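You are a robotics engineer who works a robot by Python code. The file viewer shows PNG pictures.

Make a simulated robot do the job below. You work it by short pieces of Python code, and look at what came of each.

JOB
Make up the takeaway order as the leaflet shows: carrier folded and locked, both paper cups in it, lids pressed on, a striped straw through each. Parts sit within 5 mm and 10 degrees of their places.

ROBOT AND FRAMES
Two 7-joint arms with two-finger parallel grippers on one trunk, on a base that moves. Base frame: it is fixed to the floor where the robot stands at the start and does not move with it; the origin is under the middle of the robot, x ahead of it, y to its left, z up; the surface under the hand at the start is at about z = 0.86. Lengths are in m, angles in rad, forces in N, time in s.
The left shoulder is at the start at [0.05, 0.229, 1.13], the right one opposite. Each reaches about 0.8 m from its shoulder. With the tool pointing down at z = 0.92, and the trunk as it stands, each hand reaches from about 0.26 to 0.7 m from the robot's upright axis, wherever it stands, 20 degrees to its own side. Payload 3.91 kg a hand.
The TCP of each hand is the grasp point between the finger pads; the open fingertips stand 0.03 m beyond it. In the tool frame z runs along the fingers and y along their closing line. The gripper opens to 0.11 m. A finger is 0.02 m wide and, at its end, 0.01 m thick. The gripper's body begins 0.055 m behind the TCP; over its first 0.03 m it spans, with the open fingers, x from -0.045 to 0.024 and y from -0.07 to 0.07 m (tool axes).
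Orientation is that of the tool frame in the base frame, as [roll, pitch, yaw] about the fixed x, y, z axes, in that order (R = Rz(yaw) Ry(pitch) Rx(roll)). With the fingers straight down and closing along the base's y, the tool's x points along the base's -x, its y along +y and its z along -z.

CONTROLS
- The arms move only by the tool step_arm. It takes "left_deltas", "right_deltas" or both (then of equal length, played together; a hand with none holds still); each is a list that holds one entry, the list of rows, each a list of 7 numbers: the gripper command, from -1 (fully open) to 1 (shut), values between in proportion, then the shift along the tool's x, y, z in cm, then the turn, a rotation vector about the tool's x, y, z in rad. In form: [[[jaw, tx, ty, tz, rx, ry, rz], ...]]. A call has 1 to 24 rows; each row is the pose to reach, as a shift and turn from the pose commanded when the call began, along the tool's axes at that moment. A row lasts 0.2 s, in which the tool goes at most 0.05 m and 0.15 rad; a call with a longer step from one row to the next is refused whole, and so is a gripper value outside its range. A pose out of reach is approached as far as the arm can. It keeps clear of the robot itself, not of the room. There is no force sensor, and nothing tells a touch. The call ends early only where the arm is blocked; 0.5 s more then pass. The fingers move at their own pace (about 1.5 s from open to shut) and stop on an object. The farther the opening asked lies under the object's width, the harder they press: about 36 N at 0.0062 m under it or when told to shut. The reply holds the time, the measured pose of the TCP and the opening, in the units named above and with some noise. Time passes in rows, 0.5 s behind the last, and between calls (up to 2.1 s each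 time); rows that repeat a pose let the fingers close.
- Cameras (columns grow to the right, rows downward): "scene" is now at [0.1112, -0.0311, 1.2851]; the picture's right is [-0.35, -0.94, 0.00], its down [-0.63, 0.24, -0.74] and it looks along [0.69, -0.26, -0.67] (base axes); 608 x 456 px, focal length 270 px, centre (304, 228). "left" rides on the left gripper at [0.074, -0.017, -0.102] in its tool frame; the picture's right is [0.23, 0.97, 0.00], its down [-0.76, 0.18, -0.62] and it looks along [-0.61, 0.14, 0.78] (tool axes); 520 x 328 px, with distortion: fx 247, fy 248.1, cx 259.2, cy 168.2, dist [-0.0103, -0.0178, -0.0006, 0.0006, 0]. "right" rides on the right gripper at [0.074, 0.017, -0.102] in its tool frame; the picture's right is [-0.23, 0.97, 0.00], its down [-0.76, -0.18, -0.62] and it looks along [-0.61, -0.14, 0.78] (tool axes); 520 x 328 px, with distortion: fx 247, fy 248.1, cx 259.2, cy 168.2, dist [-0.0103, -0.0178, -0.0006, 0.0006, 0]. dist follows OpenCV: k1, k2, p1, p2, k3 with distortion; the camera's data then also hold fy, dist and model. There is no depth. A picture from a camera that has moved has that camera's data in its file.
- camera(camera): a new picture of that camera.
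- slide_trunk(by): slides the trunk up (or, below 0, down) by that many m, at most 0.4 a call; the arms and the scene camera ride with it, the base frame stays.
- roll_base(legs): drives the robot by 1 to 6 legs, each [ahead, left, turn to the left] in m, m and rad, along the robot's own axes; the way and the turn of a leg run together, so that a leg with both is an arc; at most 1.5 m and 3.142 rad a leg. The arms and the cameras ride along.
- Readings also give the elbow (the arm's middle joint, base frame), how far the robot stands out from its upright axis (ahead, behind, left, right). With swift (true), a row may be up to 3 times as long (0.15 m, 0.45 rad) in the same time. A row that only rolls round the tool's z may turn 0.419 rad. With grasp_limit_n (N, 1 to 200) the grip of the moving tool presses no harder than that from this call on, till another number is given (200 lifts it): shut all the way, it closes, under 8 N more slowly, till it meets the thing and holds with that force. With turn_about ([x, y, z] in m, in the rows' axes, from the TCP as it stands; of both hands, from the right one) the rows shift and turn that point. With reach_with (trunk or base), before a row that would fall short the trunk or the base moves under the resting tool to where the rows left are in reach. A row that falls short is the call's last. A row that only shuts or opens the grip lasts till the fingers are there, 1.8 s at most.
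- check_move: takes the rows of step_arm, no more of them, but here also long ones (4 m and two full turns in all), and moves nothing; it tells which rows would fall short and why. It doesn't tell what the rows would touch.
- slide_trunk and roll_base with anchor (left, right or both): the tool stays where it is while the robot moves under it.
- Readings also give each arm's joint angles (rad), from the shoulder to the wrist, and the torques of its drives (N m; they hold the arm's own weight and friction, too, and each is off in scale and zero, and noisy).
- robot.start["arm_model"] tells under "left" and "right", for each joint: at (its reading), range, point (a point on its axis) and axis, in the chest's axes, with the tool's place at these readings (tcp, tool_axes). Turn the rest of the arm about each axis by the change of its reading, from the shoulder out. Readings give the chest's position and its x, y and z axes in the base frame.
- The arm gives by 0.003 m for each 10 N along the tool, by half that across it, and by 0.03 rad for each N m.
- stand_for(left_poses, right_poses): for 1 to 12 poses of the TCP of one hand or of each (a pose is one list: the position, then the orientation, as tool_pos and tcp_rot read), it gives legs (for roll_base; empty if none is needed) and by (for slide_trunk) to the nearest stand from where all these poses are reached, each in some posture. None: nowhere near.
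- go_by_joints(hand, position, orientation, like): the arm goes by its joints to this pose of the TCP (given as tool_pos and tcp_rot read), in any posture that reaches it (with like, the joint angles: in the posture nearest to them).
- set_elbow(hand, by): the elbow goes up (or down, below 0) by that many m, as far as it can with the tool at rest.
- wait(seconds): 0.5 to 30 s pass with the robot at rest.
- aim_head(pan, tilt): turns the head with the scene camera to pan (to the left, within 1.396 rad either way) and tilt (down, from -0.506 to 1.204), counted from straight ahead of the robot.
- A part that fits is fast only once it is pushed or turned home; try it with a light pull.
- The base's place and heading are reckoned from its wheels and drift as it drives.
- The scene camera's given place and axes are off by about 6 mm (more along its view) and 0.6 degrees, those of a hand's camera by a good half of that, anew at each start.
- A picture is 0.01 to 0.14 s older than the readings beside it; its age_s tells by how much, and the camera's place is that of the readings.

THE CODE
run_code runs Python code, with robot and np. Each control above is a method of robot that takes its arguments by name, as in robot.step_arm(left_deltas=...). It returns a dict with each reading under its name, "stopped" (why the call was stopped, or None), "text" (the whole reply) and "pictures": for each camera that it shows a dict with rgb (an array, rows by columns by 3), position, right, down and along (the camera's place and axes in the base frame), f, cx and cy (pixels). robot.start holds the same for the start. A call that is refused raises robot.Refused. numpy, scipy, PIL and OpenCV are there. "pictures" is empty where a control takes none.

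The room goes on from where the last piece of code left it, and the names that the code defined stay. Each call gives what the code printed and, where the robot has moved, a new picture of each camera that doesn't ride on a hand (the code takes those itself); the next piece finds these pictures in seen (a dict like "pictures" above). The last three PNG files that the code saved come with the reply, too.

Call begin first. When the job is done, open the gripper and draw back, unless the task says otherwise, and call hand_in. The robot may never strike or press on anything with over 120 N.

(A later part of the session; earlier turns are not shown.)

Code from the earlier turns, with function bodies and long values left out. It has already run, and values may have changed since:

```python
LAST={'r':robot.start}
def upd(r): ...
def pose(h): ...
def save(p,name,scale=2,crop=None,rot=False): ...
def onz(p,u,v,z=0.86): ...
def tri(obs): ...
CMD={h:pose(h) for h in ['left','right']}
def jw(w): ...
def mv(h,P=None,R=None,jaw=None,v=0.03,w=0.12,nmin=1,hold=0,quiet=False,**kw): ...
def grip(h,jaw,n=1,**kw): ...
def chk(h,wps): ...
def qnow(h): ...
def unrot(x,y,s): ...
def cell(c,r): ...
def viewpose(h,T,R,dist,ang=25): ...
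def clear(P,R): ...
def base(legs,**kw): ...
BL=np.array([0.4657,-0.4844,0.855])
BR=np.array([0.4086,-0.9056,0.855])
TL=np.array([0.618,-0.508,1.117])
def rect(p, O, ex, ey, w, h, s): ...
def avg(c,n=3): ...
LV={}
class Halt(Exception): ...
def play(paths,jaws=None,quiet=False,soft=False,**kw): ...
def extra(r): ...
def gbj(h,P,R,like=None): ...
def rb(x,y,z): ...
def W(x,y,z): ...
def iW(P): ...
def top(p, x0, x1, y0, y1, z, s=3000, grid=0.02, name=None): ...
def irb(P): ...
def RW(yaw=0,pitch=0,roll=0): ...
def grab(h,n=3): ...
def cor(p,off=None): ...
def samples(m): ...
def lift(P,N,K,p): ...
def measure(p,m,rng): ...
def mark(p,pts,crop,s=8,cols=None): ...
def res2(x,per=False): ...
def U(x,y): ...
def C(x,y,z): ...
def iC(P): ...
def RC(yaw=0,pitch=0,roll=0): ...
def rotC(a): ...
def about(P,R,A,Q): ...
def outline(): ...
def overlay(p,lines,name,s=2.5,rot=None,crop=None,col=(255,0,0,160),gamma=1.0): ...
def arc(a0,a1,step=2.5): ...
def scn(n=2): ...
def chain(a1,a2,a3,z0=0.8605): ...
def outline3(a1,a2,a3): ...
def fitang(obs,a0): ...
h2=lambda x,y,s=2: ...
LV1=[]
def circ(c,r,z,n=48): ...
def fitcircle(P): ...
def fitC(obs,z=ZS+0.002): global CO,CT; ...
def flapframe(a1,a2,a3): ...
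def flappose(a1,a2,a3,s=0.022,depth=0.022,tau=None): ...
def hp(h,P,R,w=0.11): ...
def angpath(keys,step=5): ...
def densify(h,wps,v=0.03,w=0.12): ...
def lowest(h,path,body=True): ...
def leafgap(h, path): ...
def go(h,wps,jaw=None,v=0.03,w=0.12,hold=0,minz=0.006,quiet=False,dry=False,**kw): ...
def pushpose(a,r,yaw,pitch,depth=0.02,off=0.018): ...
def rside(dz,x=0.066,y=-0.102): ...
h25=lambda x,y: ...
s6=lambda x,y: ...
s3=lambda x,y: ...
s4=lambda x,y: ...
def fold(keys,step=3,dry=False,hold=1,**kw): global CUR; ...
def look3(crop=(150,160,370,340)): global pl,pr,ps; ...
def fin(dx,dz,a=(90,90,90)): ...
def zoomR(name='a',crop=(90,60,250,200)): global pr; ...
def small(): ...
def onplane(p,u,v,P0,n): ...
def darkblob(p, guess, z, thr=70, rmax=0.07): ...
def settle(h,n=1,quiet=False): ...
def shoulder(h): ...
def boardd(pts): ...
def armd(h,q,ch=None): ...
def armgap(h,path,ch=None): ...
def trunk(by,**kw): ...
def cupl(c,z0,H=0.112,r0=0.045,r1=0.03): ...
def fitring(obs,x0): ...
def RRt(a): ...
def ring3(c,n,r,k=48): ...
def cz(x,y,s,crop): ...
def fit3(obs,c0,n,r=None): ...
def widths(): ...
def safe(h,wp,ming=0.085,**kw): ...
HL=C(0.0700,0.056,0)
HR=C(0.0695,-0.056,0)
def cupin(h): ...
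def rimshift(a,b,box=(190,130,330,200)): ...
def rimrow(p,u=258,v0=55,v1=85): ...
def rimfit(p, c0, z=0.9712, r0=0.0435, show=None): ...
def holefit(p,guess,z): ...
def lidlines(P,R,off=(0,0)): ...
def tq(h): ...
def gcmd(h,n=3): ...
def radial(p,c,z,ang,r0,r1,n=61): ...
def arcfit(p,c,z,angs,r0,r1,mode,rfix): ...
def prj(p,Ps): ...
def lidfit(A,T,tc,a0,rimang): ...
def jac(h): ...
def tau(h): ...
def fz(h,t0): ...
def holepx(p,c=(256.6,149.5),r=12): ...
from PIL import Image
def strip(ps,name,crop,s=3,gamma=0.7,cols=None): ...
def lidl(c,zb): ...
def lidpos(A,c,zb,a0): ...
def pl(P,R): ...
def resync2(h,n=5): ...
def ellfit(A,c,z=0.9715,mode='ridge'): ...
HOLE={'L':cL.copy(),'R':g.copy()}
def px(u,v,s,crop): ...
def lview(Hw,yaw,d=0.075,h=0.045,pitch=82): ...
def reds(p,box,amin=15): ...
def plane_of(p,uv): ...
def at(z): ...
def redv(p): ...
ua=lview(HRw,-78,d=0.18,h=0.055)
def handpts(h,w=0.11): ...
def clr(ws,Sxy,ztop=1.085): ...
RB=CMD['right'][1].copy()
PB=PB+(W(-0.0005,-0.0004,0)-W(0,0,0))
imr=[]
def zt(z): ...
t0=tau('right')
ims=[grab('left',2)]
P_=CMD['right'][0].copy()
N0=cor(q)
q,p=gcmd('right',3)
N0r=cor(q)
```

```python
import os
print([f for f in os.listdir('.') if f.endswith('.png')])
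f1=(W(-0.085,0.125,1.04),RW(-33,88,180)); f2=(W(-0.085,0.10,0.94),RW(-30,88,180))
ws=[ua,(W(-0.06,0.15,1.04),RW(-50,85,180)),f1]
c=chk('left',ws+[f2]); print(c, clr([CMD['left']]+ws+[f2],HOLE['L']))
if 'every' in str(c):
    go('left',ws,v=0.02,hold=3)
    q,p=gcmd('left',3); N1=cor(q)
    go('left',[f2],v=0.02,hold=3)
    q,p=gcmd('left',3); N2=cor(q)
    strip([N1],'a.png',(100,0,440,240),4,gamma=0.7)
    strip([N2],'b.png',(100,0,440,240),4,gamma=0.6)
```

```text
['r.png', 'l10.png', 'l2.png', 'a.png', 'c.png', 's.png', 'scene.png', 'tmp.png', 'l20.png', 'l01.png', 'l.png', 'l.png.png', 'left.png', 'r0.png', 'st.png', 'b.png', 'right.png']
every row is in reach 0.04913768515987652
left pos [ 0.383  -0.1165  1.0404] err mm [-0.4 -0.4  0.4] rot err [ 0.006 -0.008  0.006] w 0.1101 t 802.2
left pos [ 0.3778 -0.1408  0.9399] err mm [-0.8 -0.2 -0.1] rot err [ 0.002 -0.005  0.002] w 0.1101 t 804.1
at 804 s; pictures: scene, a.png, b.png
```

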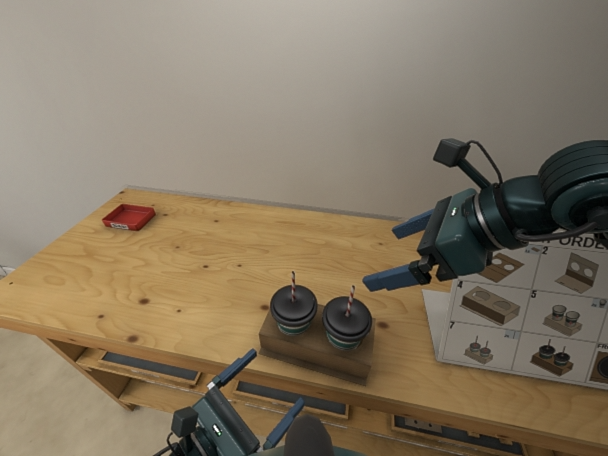

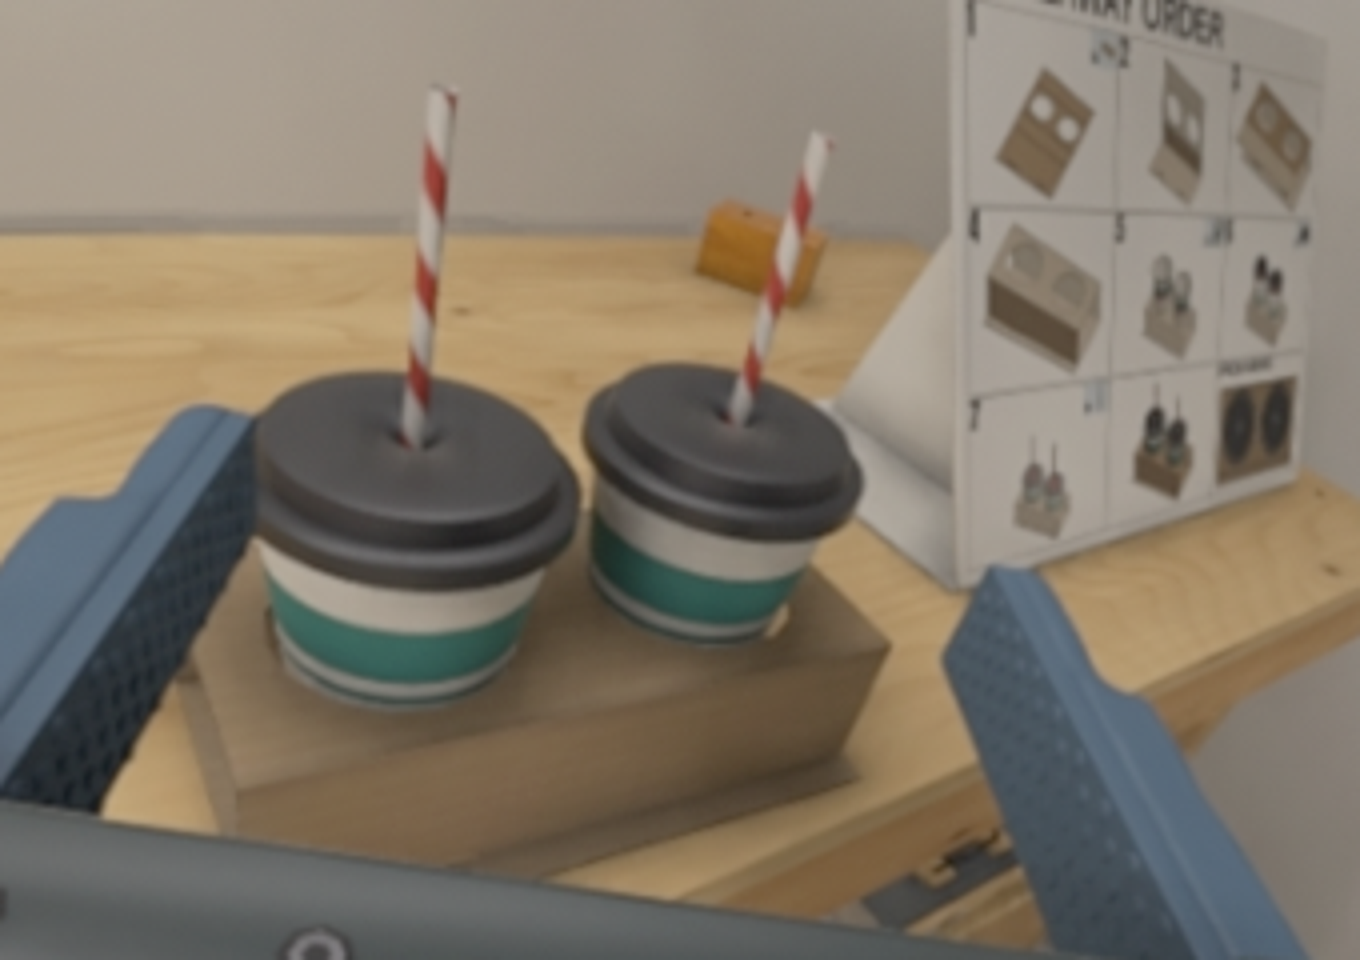

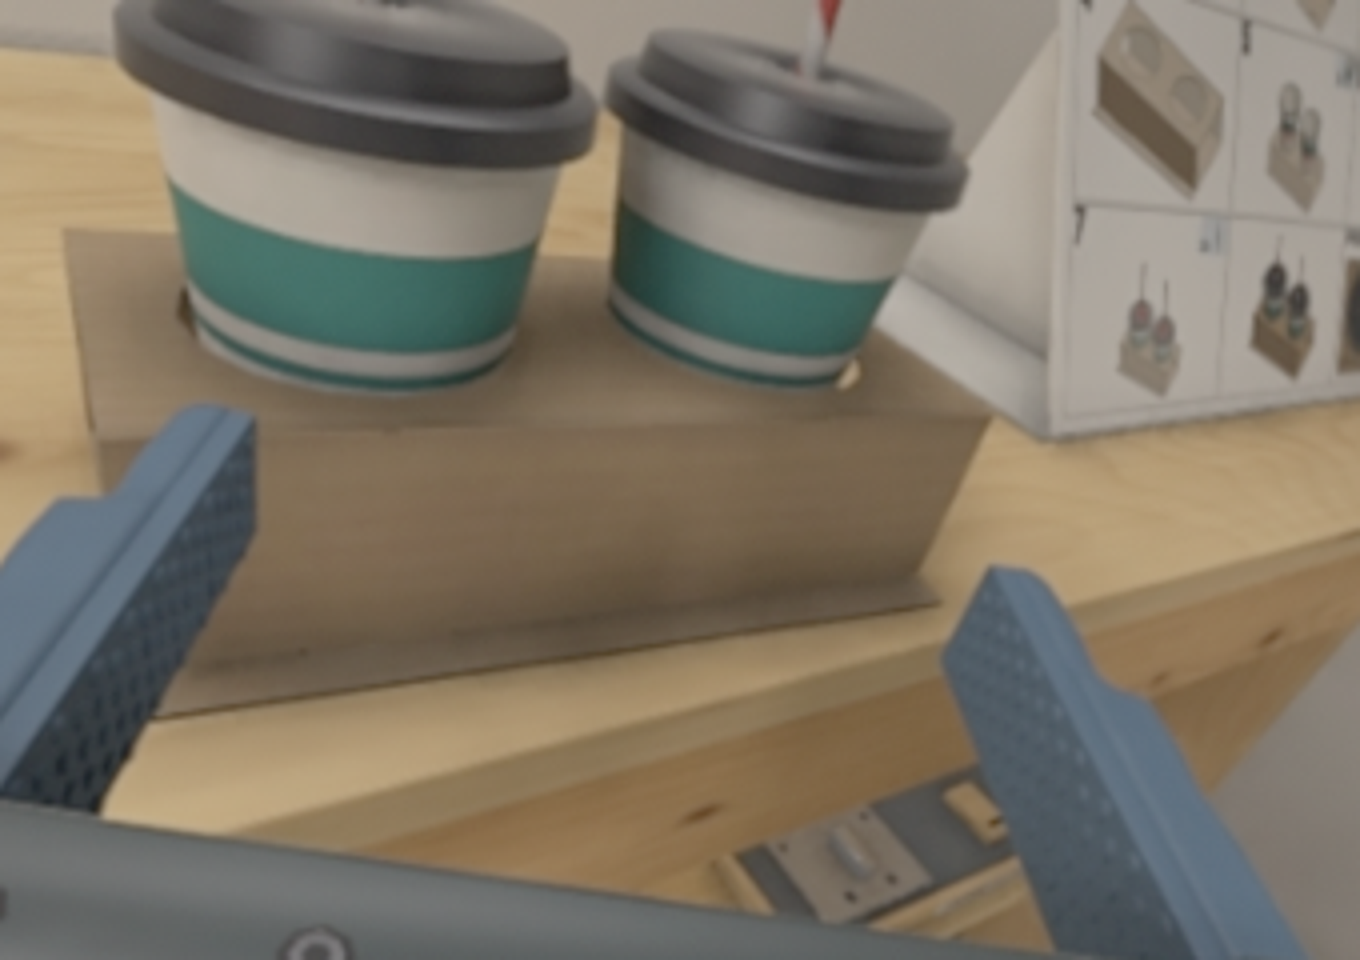

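```python
for n in ['HL','HR','H1','HP','HD']:
    v=globals()[n]
    print(n, v if not isinstance(v,dict) else list(v.keys())[:4])
cN=(100,0)
def tr2(a,b): 
    return tri([(N0,*px(*a,3.7,(195,0))),(N1,*px(*b,4,cN))])
tL_,r1_=tr2((396,243),(444,93)); hL_,r2_=tr2((274,593),(414,440))
tR_,r3_=tr2((281,36),(822,138)); hR_,r4_=tr2((215,340),(738,418))
for nm,t_,h_,ra,rb_ in [('L',tL_,hL_,r1_,r2_),('R',tR_,hR_,r3_,r4_)]:
    d=t_-h_; print(nm,'hole',iW(h_),'top',iW(t_),'tilt deg %.1f'%np.degrees(np.arctan2(np.hypot(*d[:2]),d[2])),'out %.3f'%d[2],np.round(ra,1).tolist(),np.round(rb_,1).tolist())
# carrier top corners
FL,r=tri([(N1,*px(238,794,4,cN)),(N2,*px(93,436,4,cN))]); print('FL',iW(FL),np.round(r,1).tolist())
FR,r=tri([(N1,*px(891,646,4,cN)),(N2,*px(993,417,4,cN))]); print('FR',iW(FR),np.round(r,1).tolist())
for p_,a in [(N1,(238,794)),(N2,(93,436)),(N1,(891,646)),(N2,(993,417)),(N2,(64,230))]:
    print(iW(onz(p_,*px(*a,4,cN),0.919)))
# view from above with the right camera
top_=(W(0.045,0.02,1.20),RW(80,36,180))
print(chk('right',[top_]))
```

```text
HL [ 0.523  -0.1824  0.    ]
HR [ 0.4948 -0.2908  0.    ]
H1 ['position', 'right', 'down', 'along']
HP [ 0.6268 -0.1481  1.13  ]
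HD 0.534
L hole [0.0659 0.0849 0.9842] top [0.0667 0.085  1.0693] tilt deg 0.6 out 0.085 [[-0.0, 0.3], [0.1, -0.2]] [[-0.0, -0.6], [-0.3, 0.3]]
R hole [ 0.0567 -0.0222  0.9868] top [ 0.0581 -0.0219  1.0706] tilt deg 1.0 out 0.084 [[0.0, -0.3], [-0.1, 0.2]] [[0.0, -1.0], [-0.5, 0.7]]
FL [0.014  0.1488 0.9218] [[-0.7, 0.4], [1.1, -0.4]]
FR [ 0.0051 -0.0826  0.9185] [[-0.6, -0.1], [0.8, 0.1]]
[0.0166 0.1474 0.919 ]
[0.0184 0.1492 0.919 ]
[ 0.0041 -0.0827  0.919 ]
[ 0.0046 -0.0803  0.919 ]
[0.1158 0.1416 0.919 ]
every row is in reach
at 804 s; pictures: scene
```

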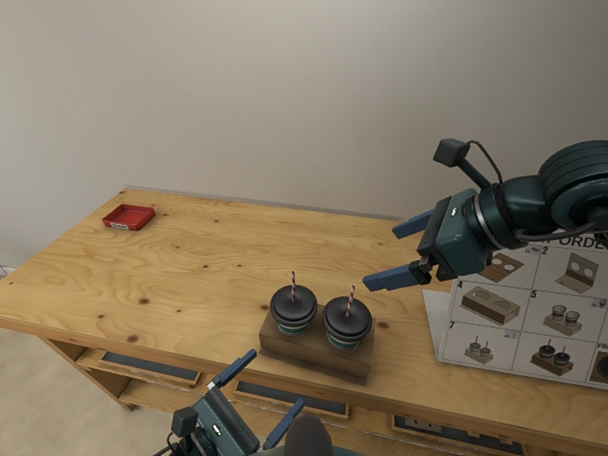

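```python
def findp(o,path=''):
    out=[]
    if isinstance(o,dict):
        if 'rgb' in o: return [(path,o)]
        for k,v in o.items(): out+=findp(v,path+'/'+str(k))
    elif isinstance(o,(list,tuple)):
        for i,v in enumerate(o): out+=findp(v,path+'/'+str(i))
    return out
lv=findp(LV,'LV')+findp(LV1,'LV1')
for n,v in lv: print(n,iW(v['position']),np.round(v['along'],2))
if lv: strip([v for n,v in lv][:6],'st.png',(0,0,520,328),1.1,cols=3,gamma=0.8)
```

```text
LV/(1, 0) [ 0.0327 -0.3856  1.1619] [ 0.81 -0.45 -0.38]
LV/(2, 0) [ 0.046  -0.5105  1.1613] [ 0.76 -0.52 -0.38]
LV/(0, 1) [-0.0252 -0.2648  1.0843] [ 0.86 -0.36 -0.37]
LV/(0, 0) [ 0.0208 -0.2608  1.1625] [ 0.85 -0.36 -0.37]
LV/(1, 1) [-0.0139 -0.39    1.0835] [ 0.82 -0.44 -0.37]
LV/(2, 1) [ 0.0013 -0.5138  1.0849] [ 0.76 -0.53 -0.38]
LV/(2, 2) [-0.0449 -0.515   1.0098] [ 0.76 -0.53 -0.37]
LV/(1, 2) [-0.059  -0.3885  1.0079] [ 0.81 -0.45 -0.37]
LV/(0, 2) [-0.0695 -0.2646  1.0074] [ 0.86 -0.36 -0.37]
LV1/0 [0.0891 0.1337 1.0494] [-0.03  0.62 -0.78]
LV1/1 [-0.0063  0.1921  1.0493] [ 0.62  0.03 -0.78]
at 804 s; pictures: st.png
```

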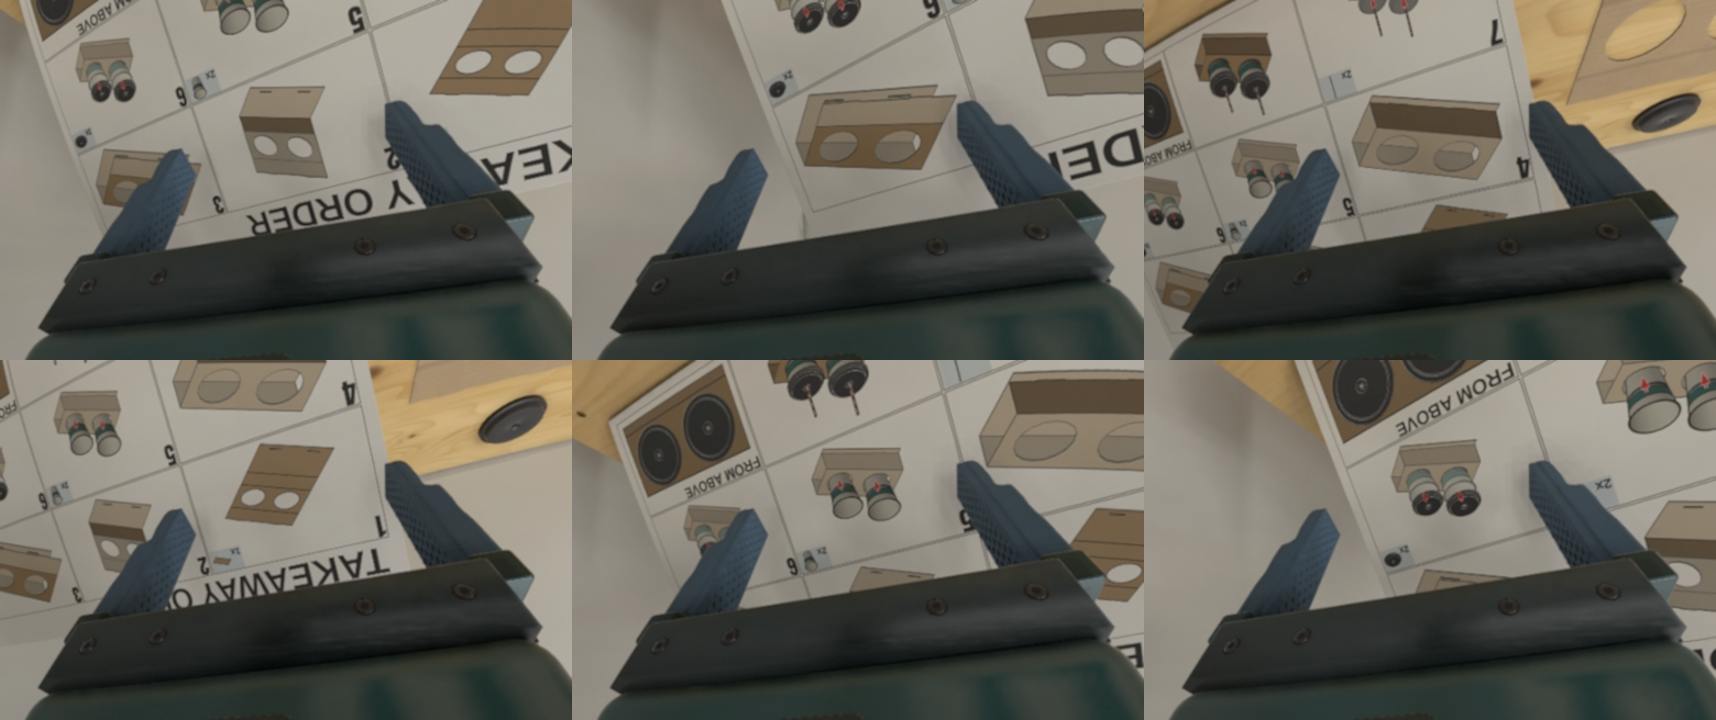

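```python
print(iW(BL),iW(BR),iW(TL))
ex=(BR-BL)/np.linalg.norm(BR-BL); up=TL-BL; up-=ex*(up@ex); up/=np.linalg.norm(up)
def rect2(p,x0,x1,y0,y1,s=7000):
    X_,Y_=np.meshgrid(np.arange(x0,x1,1/s),np.arange(y1,y0,-1/s))
    Pw=BL+X_[...,None]*ex+Y_[...,None]*up
    uv=prj(p,Pw.reshape(-1,3)).reshape(X_.shape+(2,))
    import cv2
    im=cv2.remap(p['rgb'],uv[...,0].astype(np.float32),uv[...,1].astype(np.float32),cv2.INTER_CUBIC)
    return (255*(im/255.)**0.6).astype(np.uint8)
v=LV[(1,2)]; v=cor(v)
Image.fromarray(rect2(v,0.14,0.29,0.0,0.11,9000)).save('a.png')
```

```text
[ 0.0661 -0.2209  0.855 ] [ 0.0904 -0.6452  0.855 ] [ 0.2201 -0.215   1.117 ]
Traceback (most recent call last):
  File "code163", line 10, in <module>
    v=LV[(1,2)]; v=cor(v)
                   ~~~^^^
  File "code25", line 14, in cor
    o=OFF[p['cam']] if off is None else off
          ~^^^^^^^
KeyError: 'cam'
at 804 s; pictures: none, as the robot has not moved
```

```python
v=LV[(1,2)]
Image.fromarray(rect2(v,0.14,0.29,0.0,0.11,9000)).save('a.png')
```

```text
at 804 s; pictures: a.png
```

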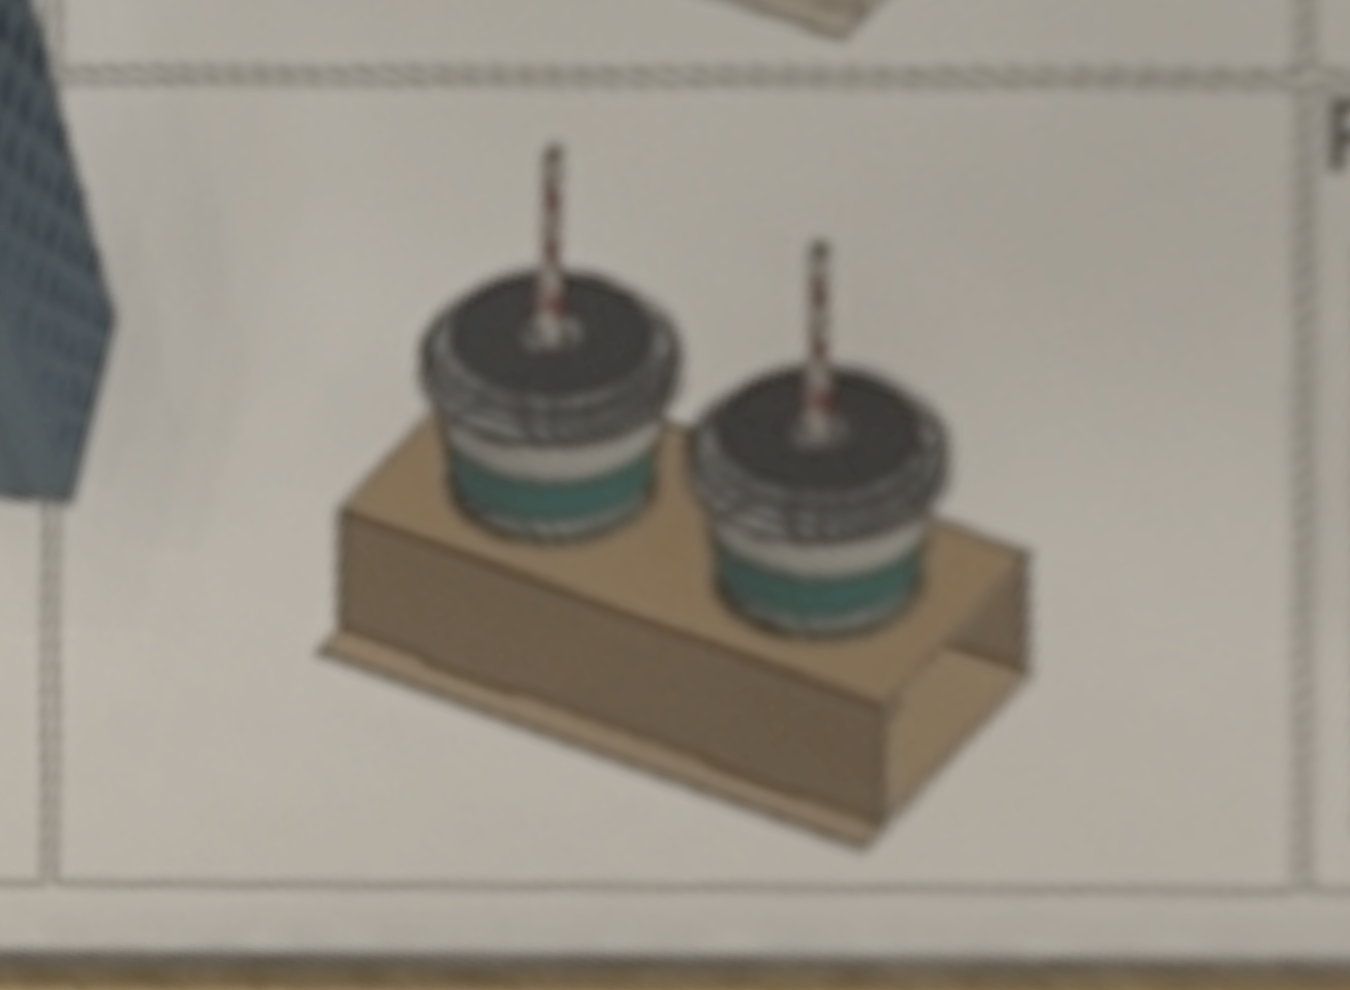

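```python
go('left',[f1,(W(-0.06,0.25,1.12),RW(-45,70,180))],v=0.025)
top_=(W(0.045,0.022,1.18),RW(35,30,180))
print(chk('right',[top_]))
safe('right',[top_],v=0.02,hold=3)
resync2('right',3)
q,p=gcmd('right',5); T0=cor(q)
print(iW(T0['position']))
def topv(p,z,x0=-0.02,x1=0.14,y0=-0.11,y1=0.18,s=4500,gamma=0.6):
    import cv2
    Y_,X_=np.meshgrid(np.arange(y1,y0,-1/s),np.arange(x1,x0,-1/s))
    o=W(0,0,z); ex_=W(1,0,z)-o; ey_=W(0,1,z)-o
    Pw=o+X_[...,None]*ex_+Y_[...,None]*ey_
    uv=prj(p,Pw.reshape(-1,3)).reshape(X_.shape+(2,))
    im=cv2.remap(p['rgb'],uv[...,0].astype(np.float32),uv[...,1].astype(np.float32),cv2.INTER_CUBIC)
    return (255*(im/255.)**gamma).astype(np.uint8)
Image.fromarray(topv(T0,0.9185)).save('a.png')
Image.fromarray(topv(T0,0.9735)).save('b.png')
```

```text
left pos [0.4299 0.0015 1.1223] err mm [-1.9 -0.4  2.3] rot err [-0.002 -0.003  0.008] w 0.1101 t 807.5
every row is in reach
right pos [ 0.4904 -0.2429  1.1789] err mm [-1.  -0.9 -1.1] rot err [0.001 0.001 0.006] w 0.1096 t 809.5
gap now 0.224 [ 1.382  0.492 -1.148  2.18  -2.025  1.742  1.133]
resync right [-0.   0.1  0.1] [-0.0001 -0.0008 -0.0001] sd [1.5 0.9 0.4]
[0.067  0.014  1.3027]
at 811 s; pictures: scene, a.png, b.png
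```

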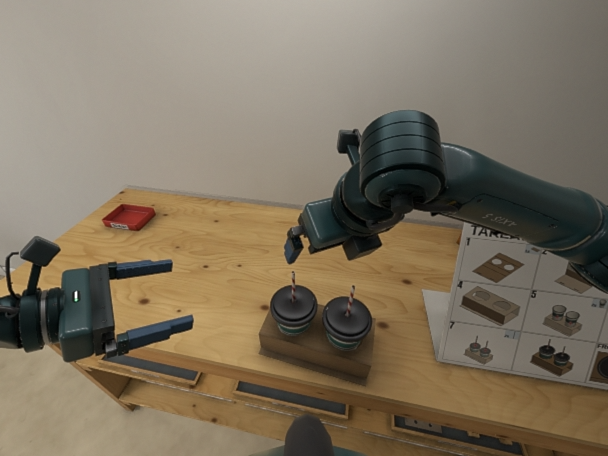

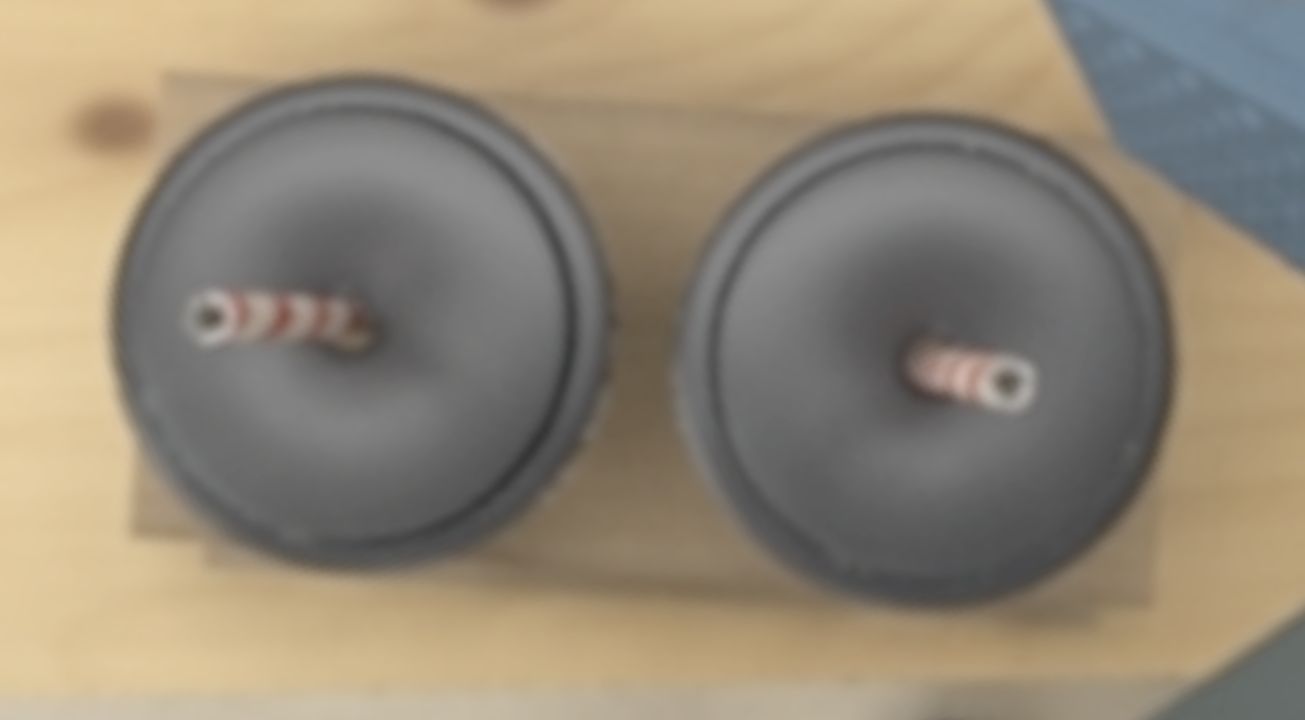

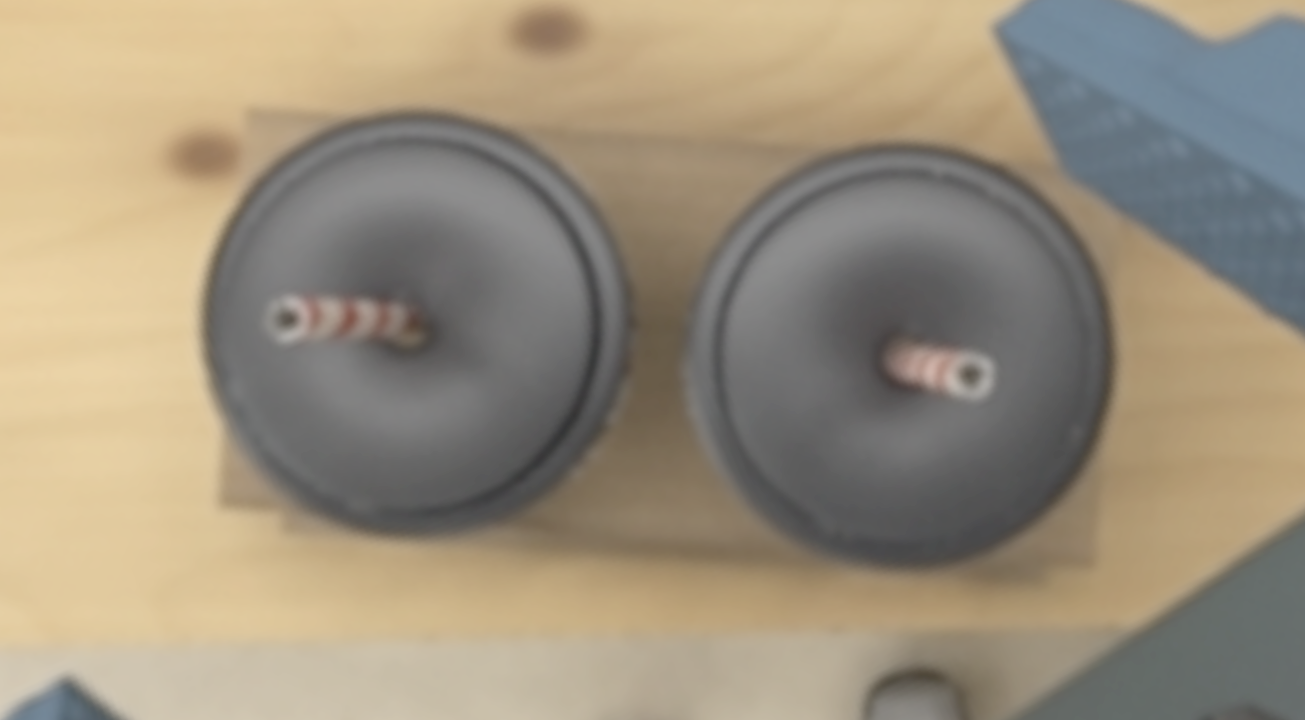

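```python
v=LV[(2,2)]
Image.fromarray(rect2(v,0.275,0.43,0.0,0.11,8000)).save('a.png')
print(iC(HL),iC(HR))
```

```text
[0.07  0.056 0.   ] [ 0.0695 -0.056   0.    ]
at 811 s; pictures: a.png
```

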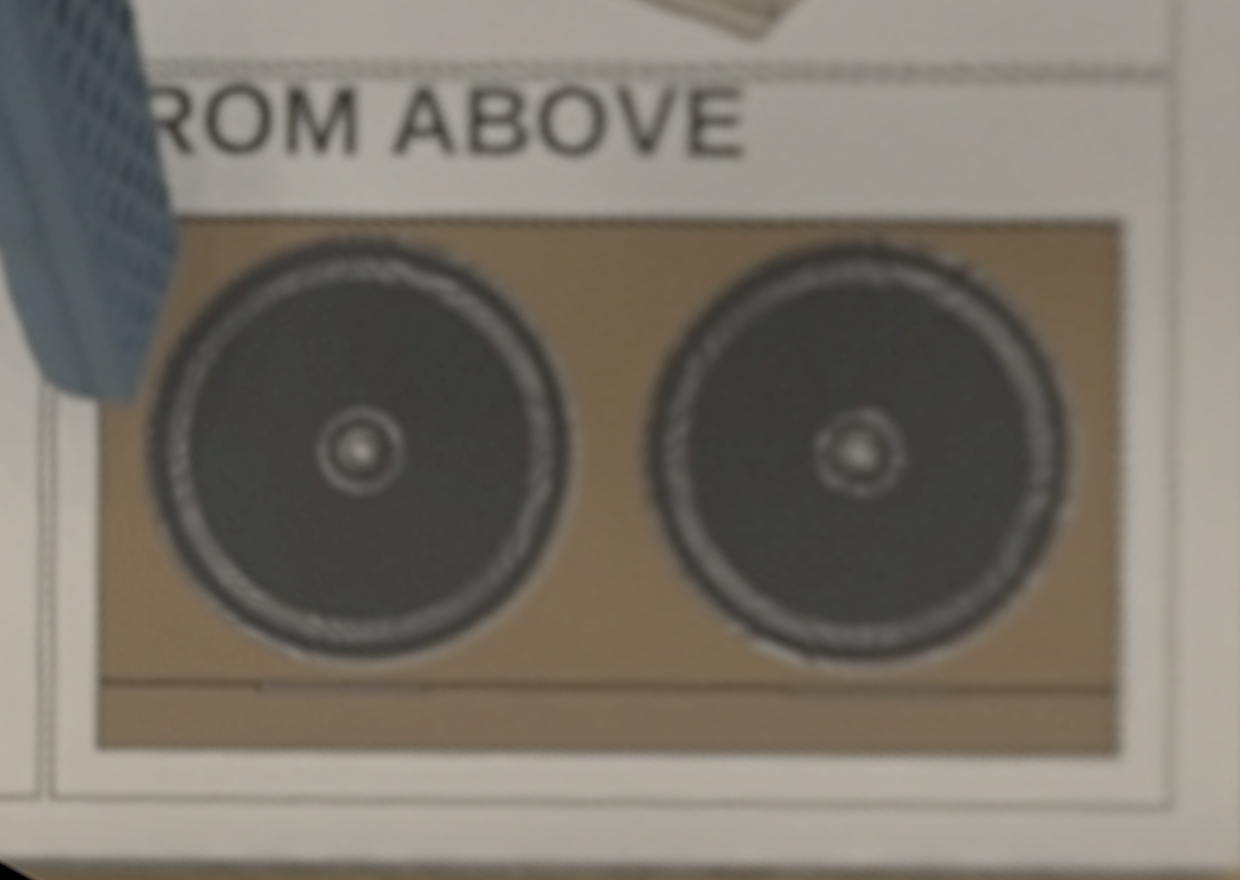

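```python
safe('right',[(W(0.03,-0.16,1.27),RW(30,30,180))],v=0.025,hold=1)
e1=(W(0.04,0.30,1.03),RW(-90,80,180)); e2=(W(0.045,0.235,0.935),RW(-93,84,180))
c=chk('left',[e1,e2]); print(c,clr([CMD['left'],e1,e2],HOLE['L']))
if 'every' in str(c):
    go('left',[e1,e2],v=0.02,hold=3)
    q,p=gcmd('left',4); X0=cor(q)
    print(iW(LAST['r']['left_elbow']))
    strip([X0],'a.png',(160,20,360,210),6,gamma=0.5)
```

```text
right pos [ 0.4427 -0.4182  1.2705] err mm [ 0.8 -0.4  0.5] rot err [-0.006  0.003  0.011] w 0.1096 t 813.2
gap now 0.334 [ 1.529  1.096 -0.824  2.365 -1.504  1.78   0.923]
every row is in reach 0.12041166241853964
left pos [ 0.5302 -0.0333  0.9367] err mm [-1.8 -0.4  1.7] rot err [ 0.004 -0.007  0.002] w 0.1101 t 817.6
[-0.2241  0.3714  1.0627]
at 818 s; pictures: scene, a.png
```

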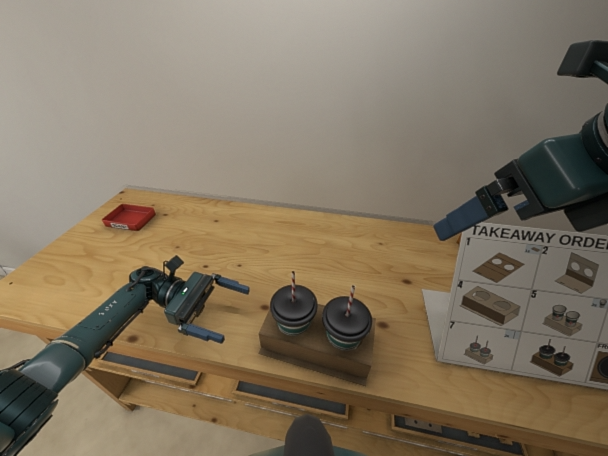

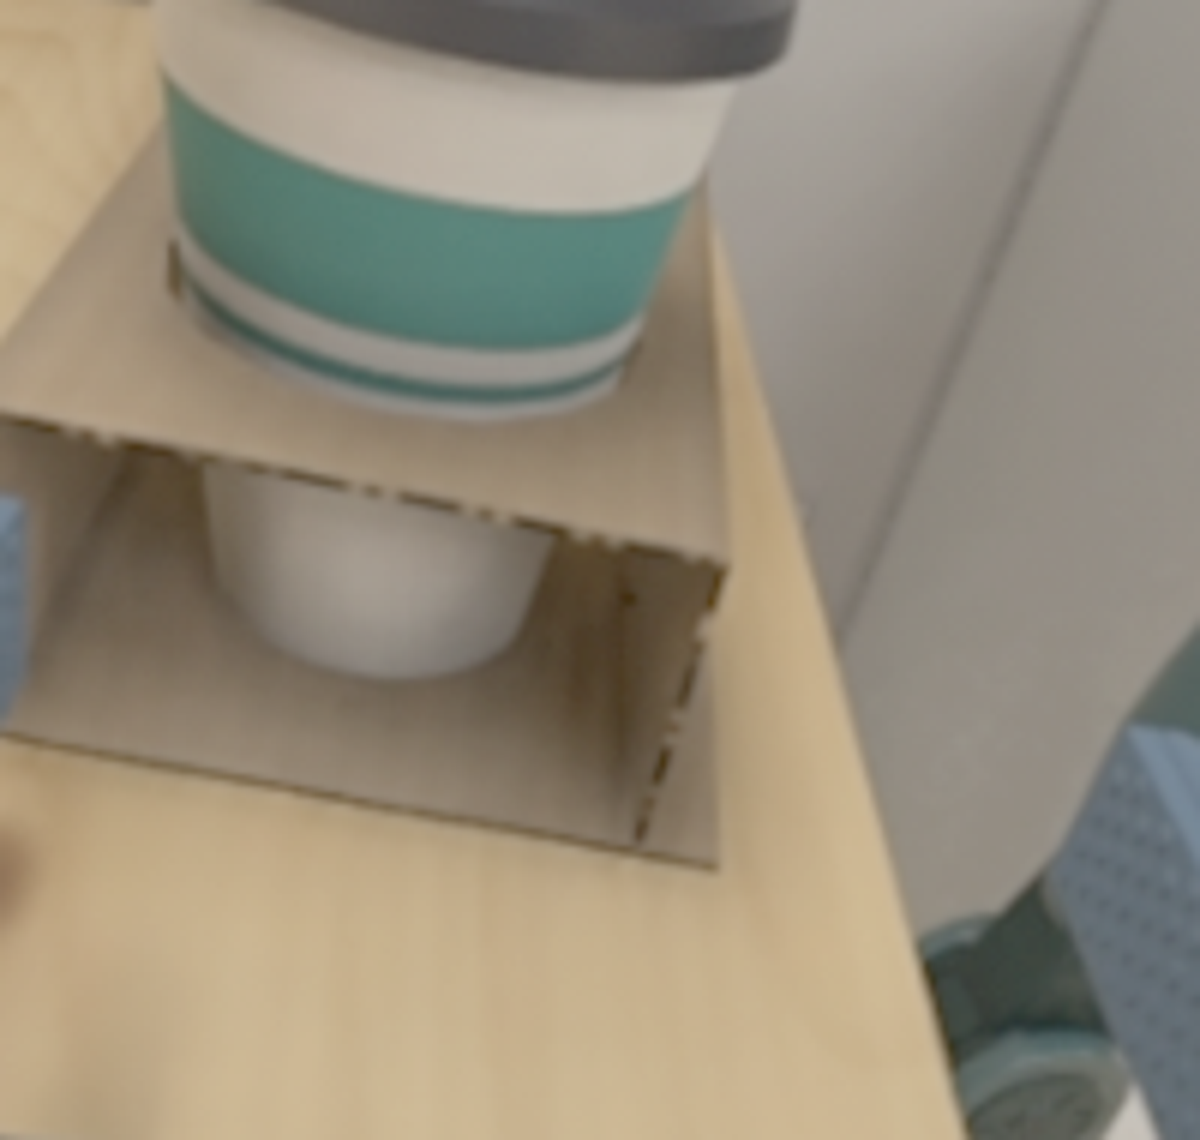

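```python
go('left',[(W(0.04,0.30,1.0),RW(-90,80,180)),(W(-0.02,0.33,1.15),RW(-70,60,180))],v=0.025,hold=1)
S5=scn(3)
upd(robot.wait(seconds=6))
S6=scn(3)
strip([S5,S6],'s.png',(245,255,390,395),5,gamma=0.8)
print(widths())
```

```text
left pos [0.4841 0.0722 1.1501] err mm [-2.2 -0.6  0.1] rot err [ 0.005 -0.002  0.003] w 0.1101 t 820.5
(0.1101, 0.1096, 826.5)
at 826 s; pictures: scene, s.png
```

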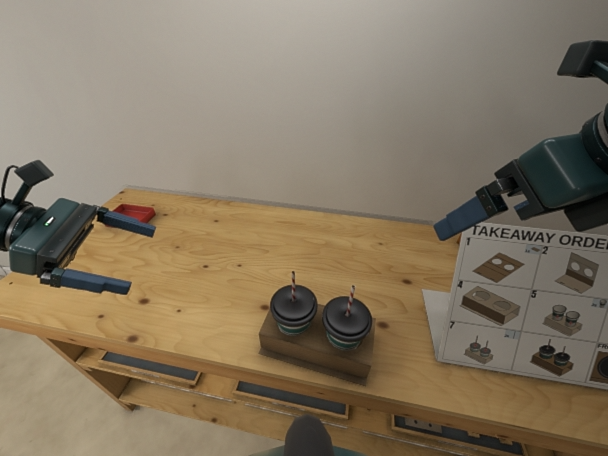

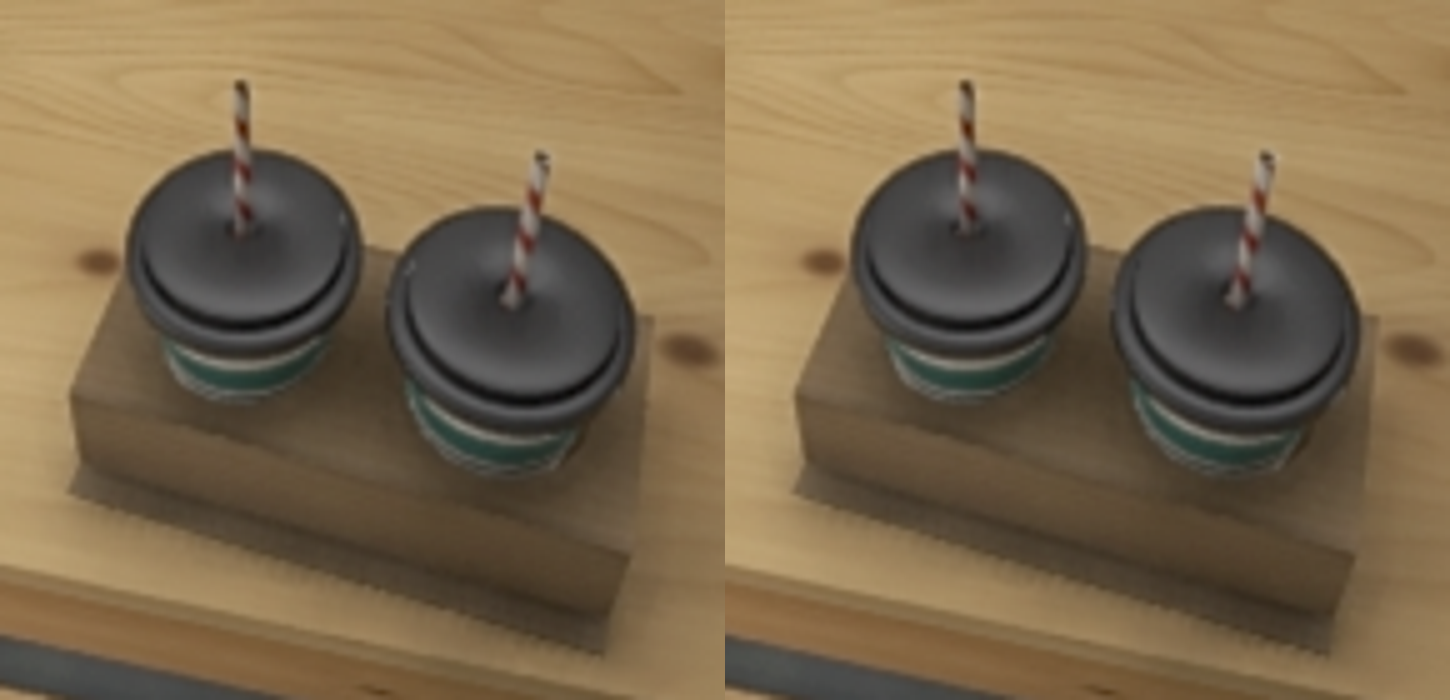

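Request:
hand_in()

```text
Handed in.
```

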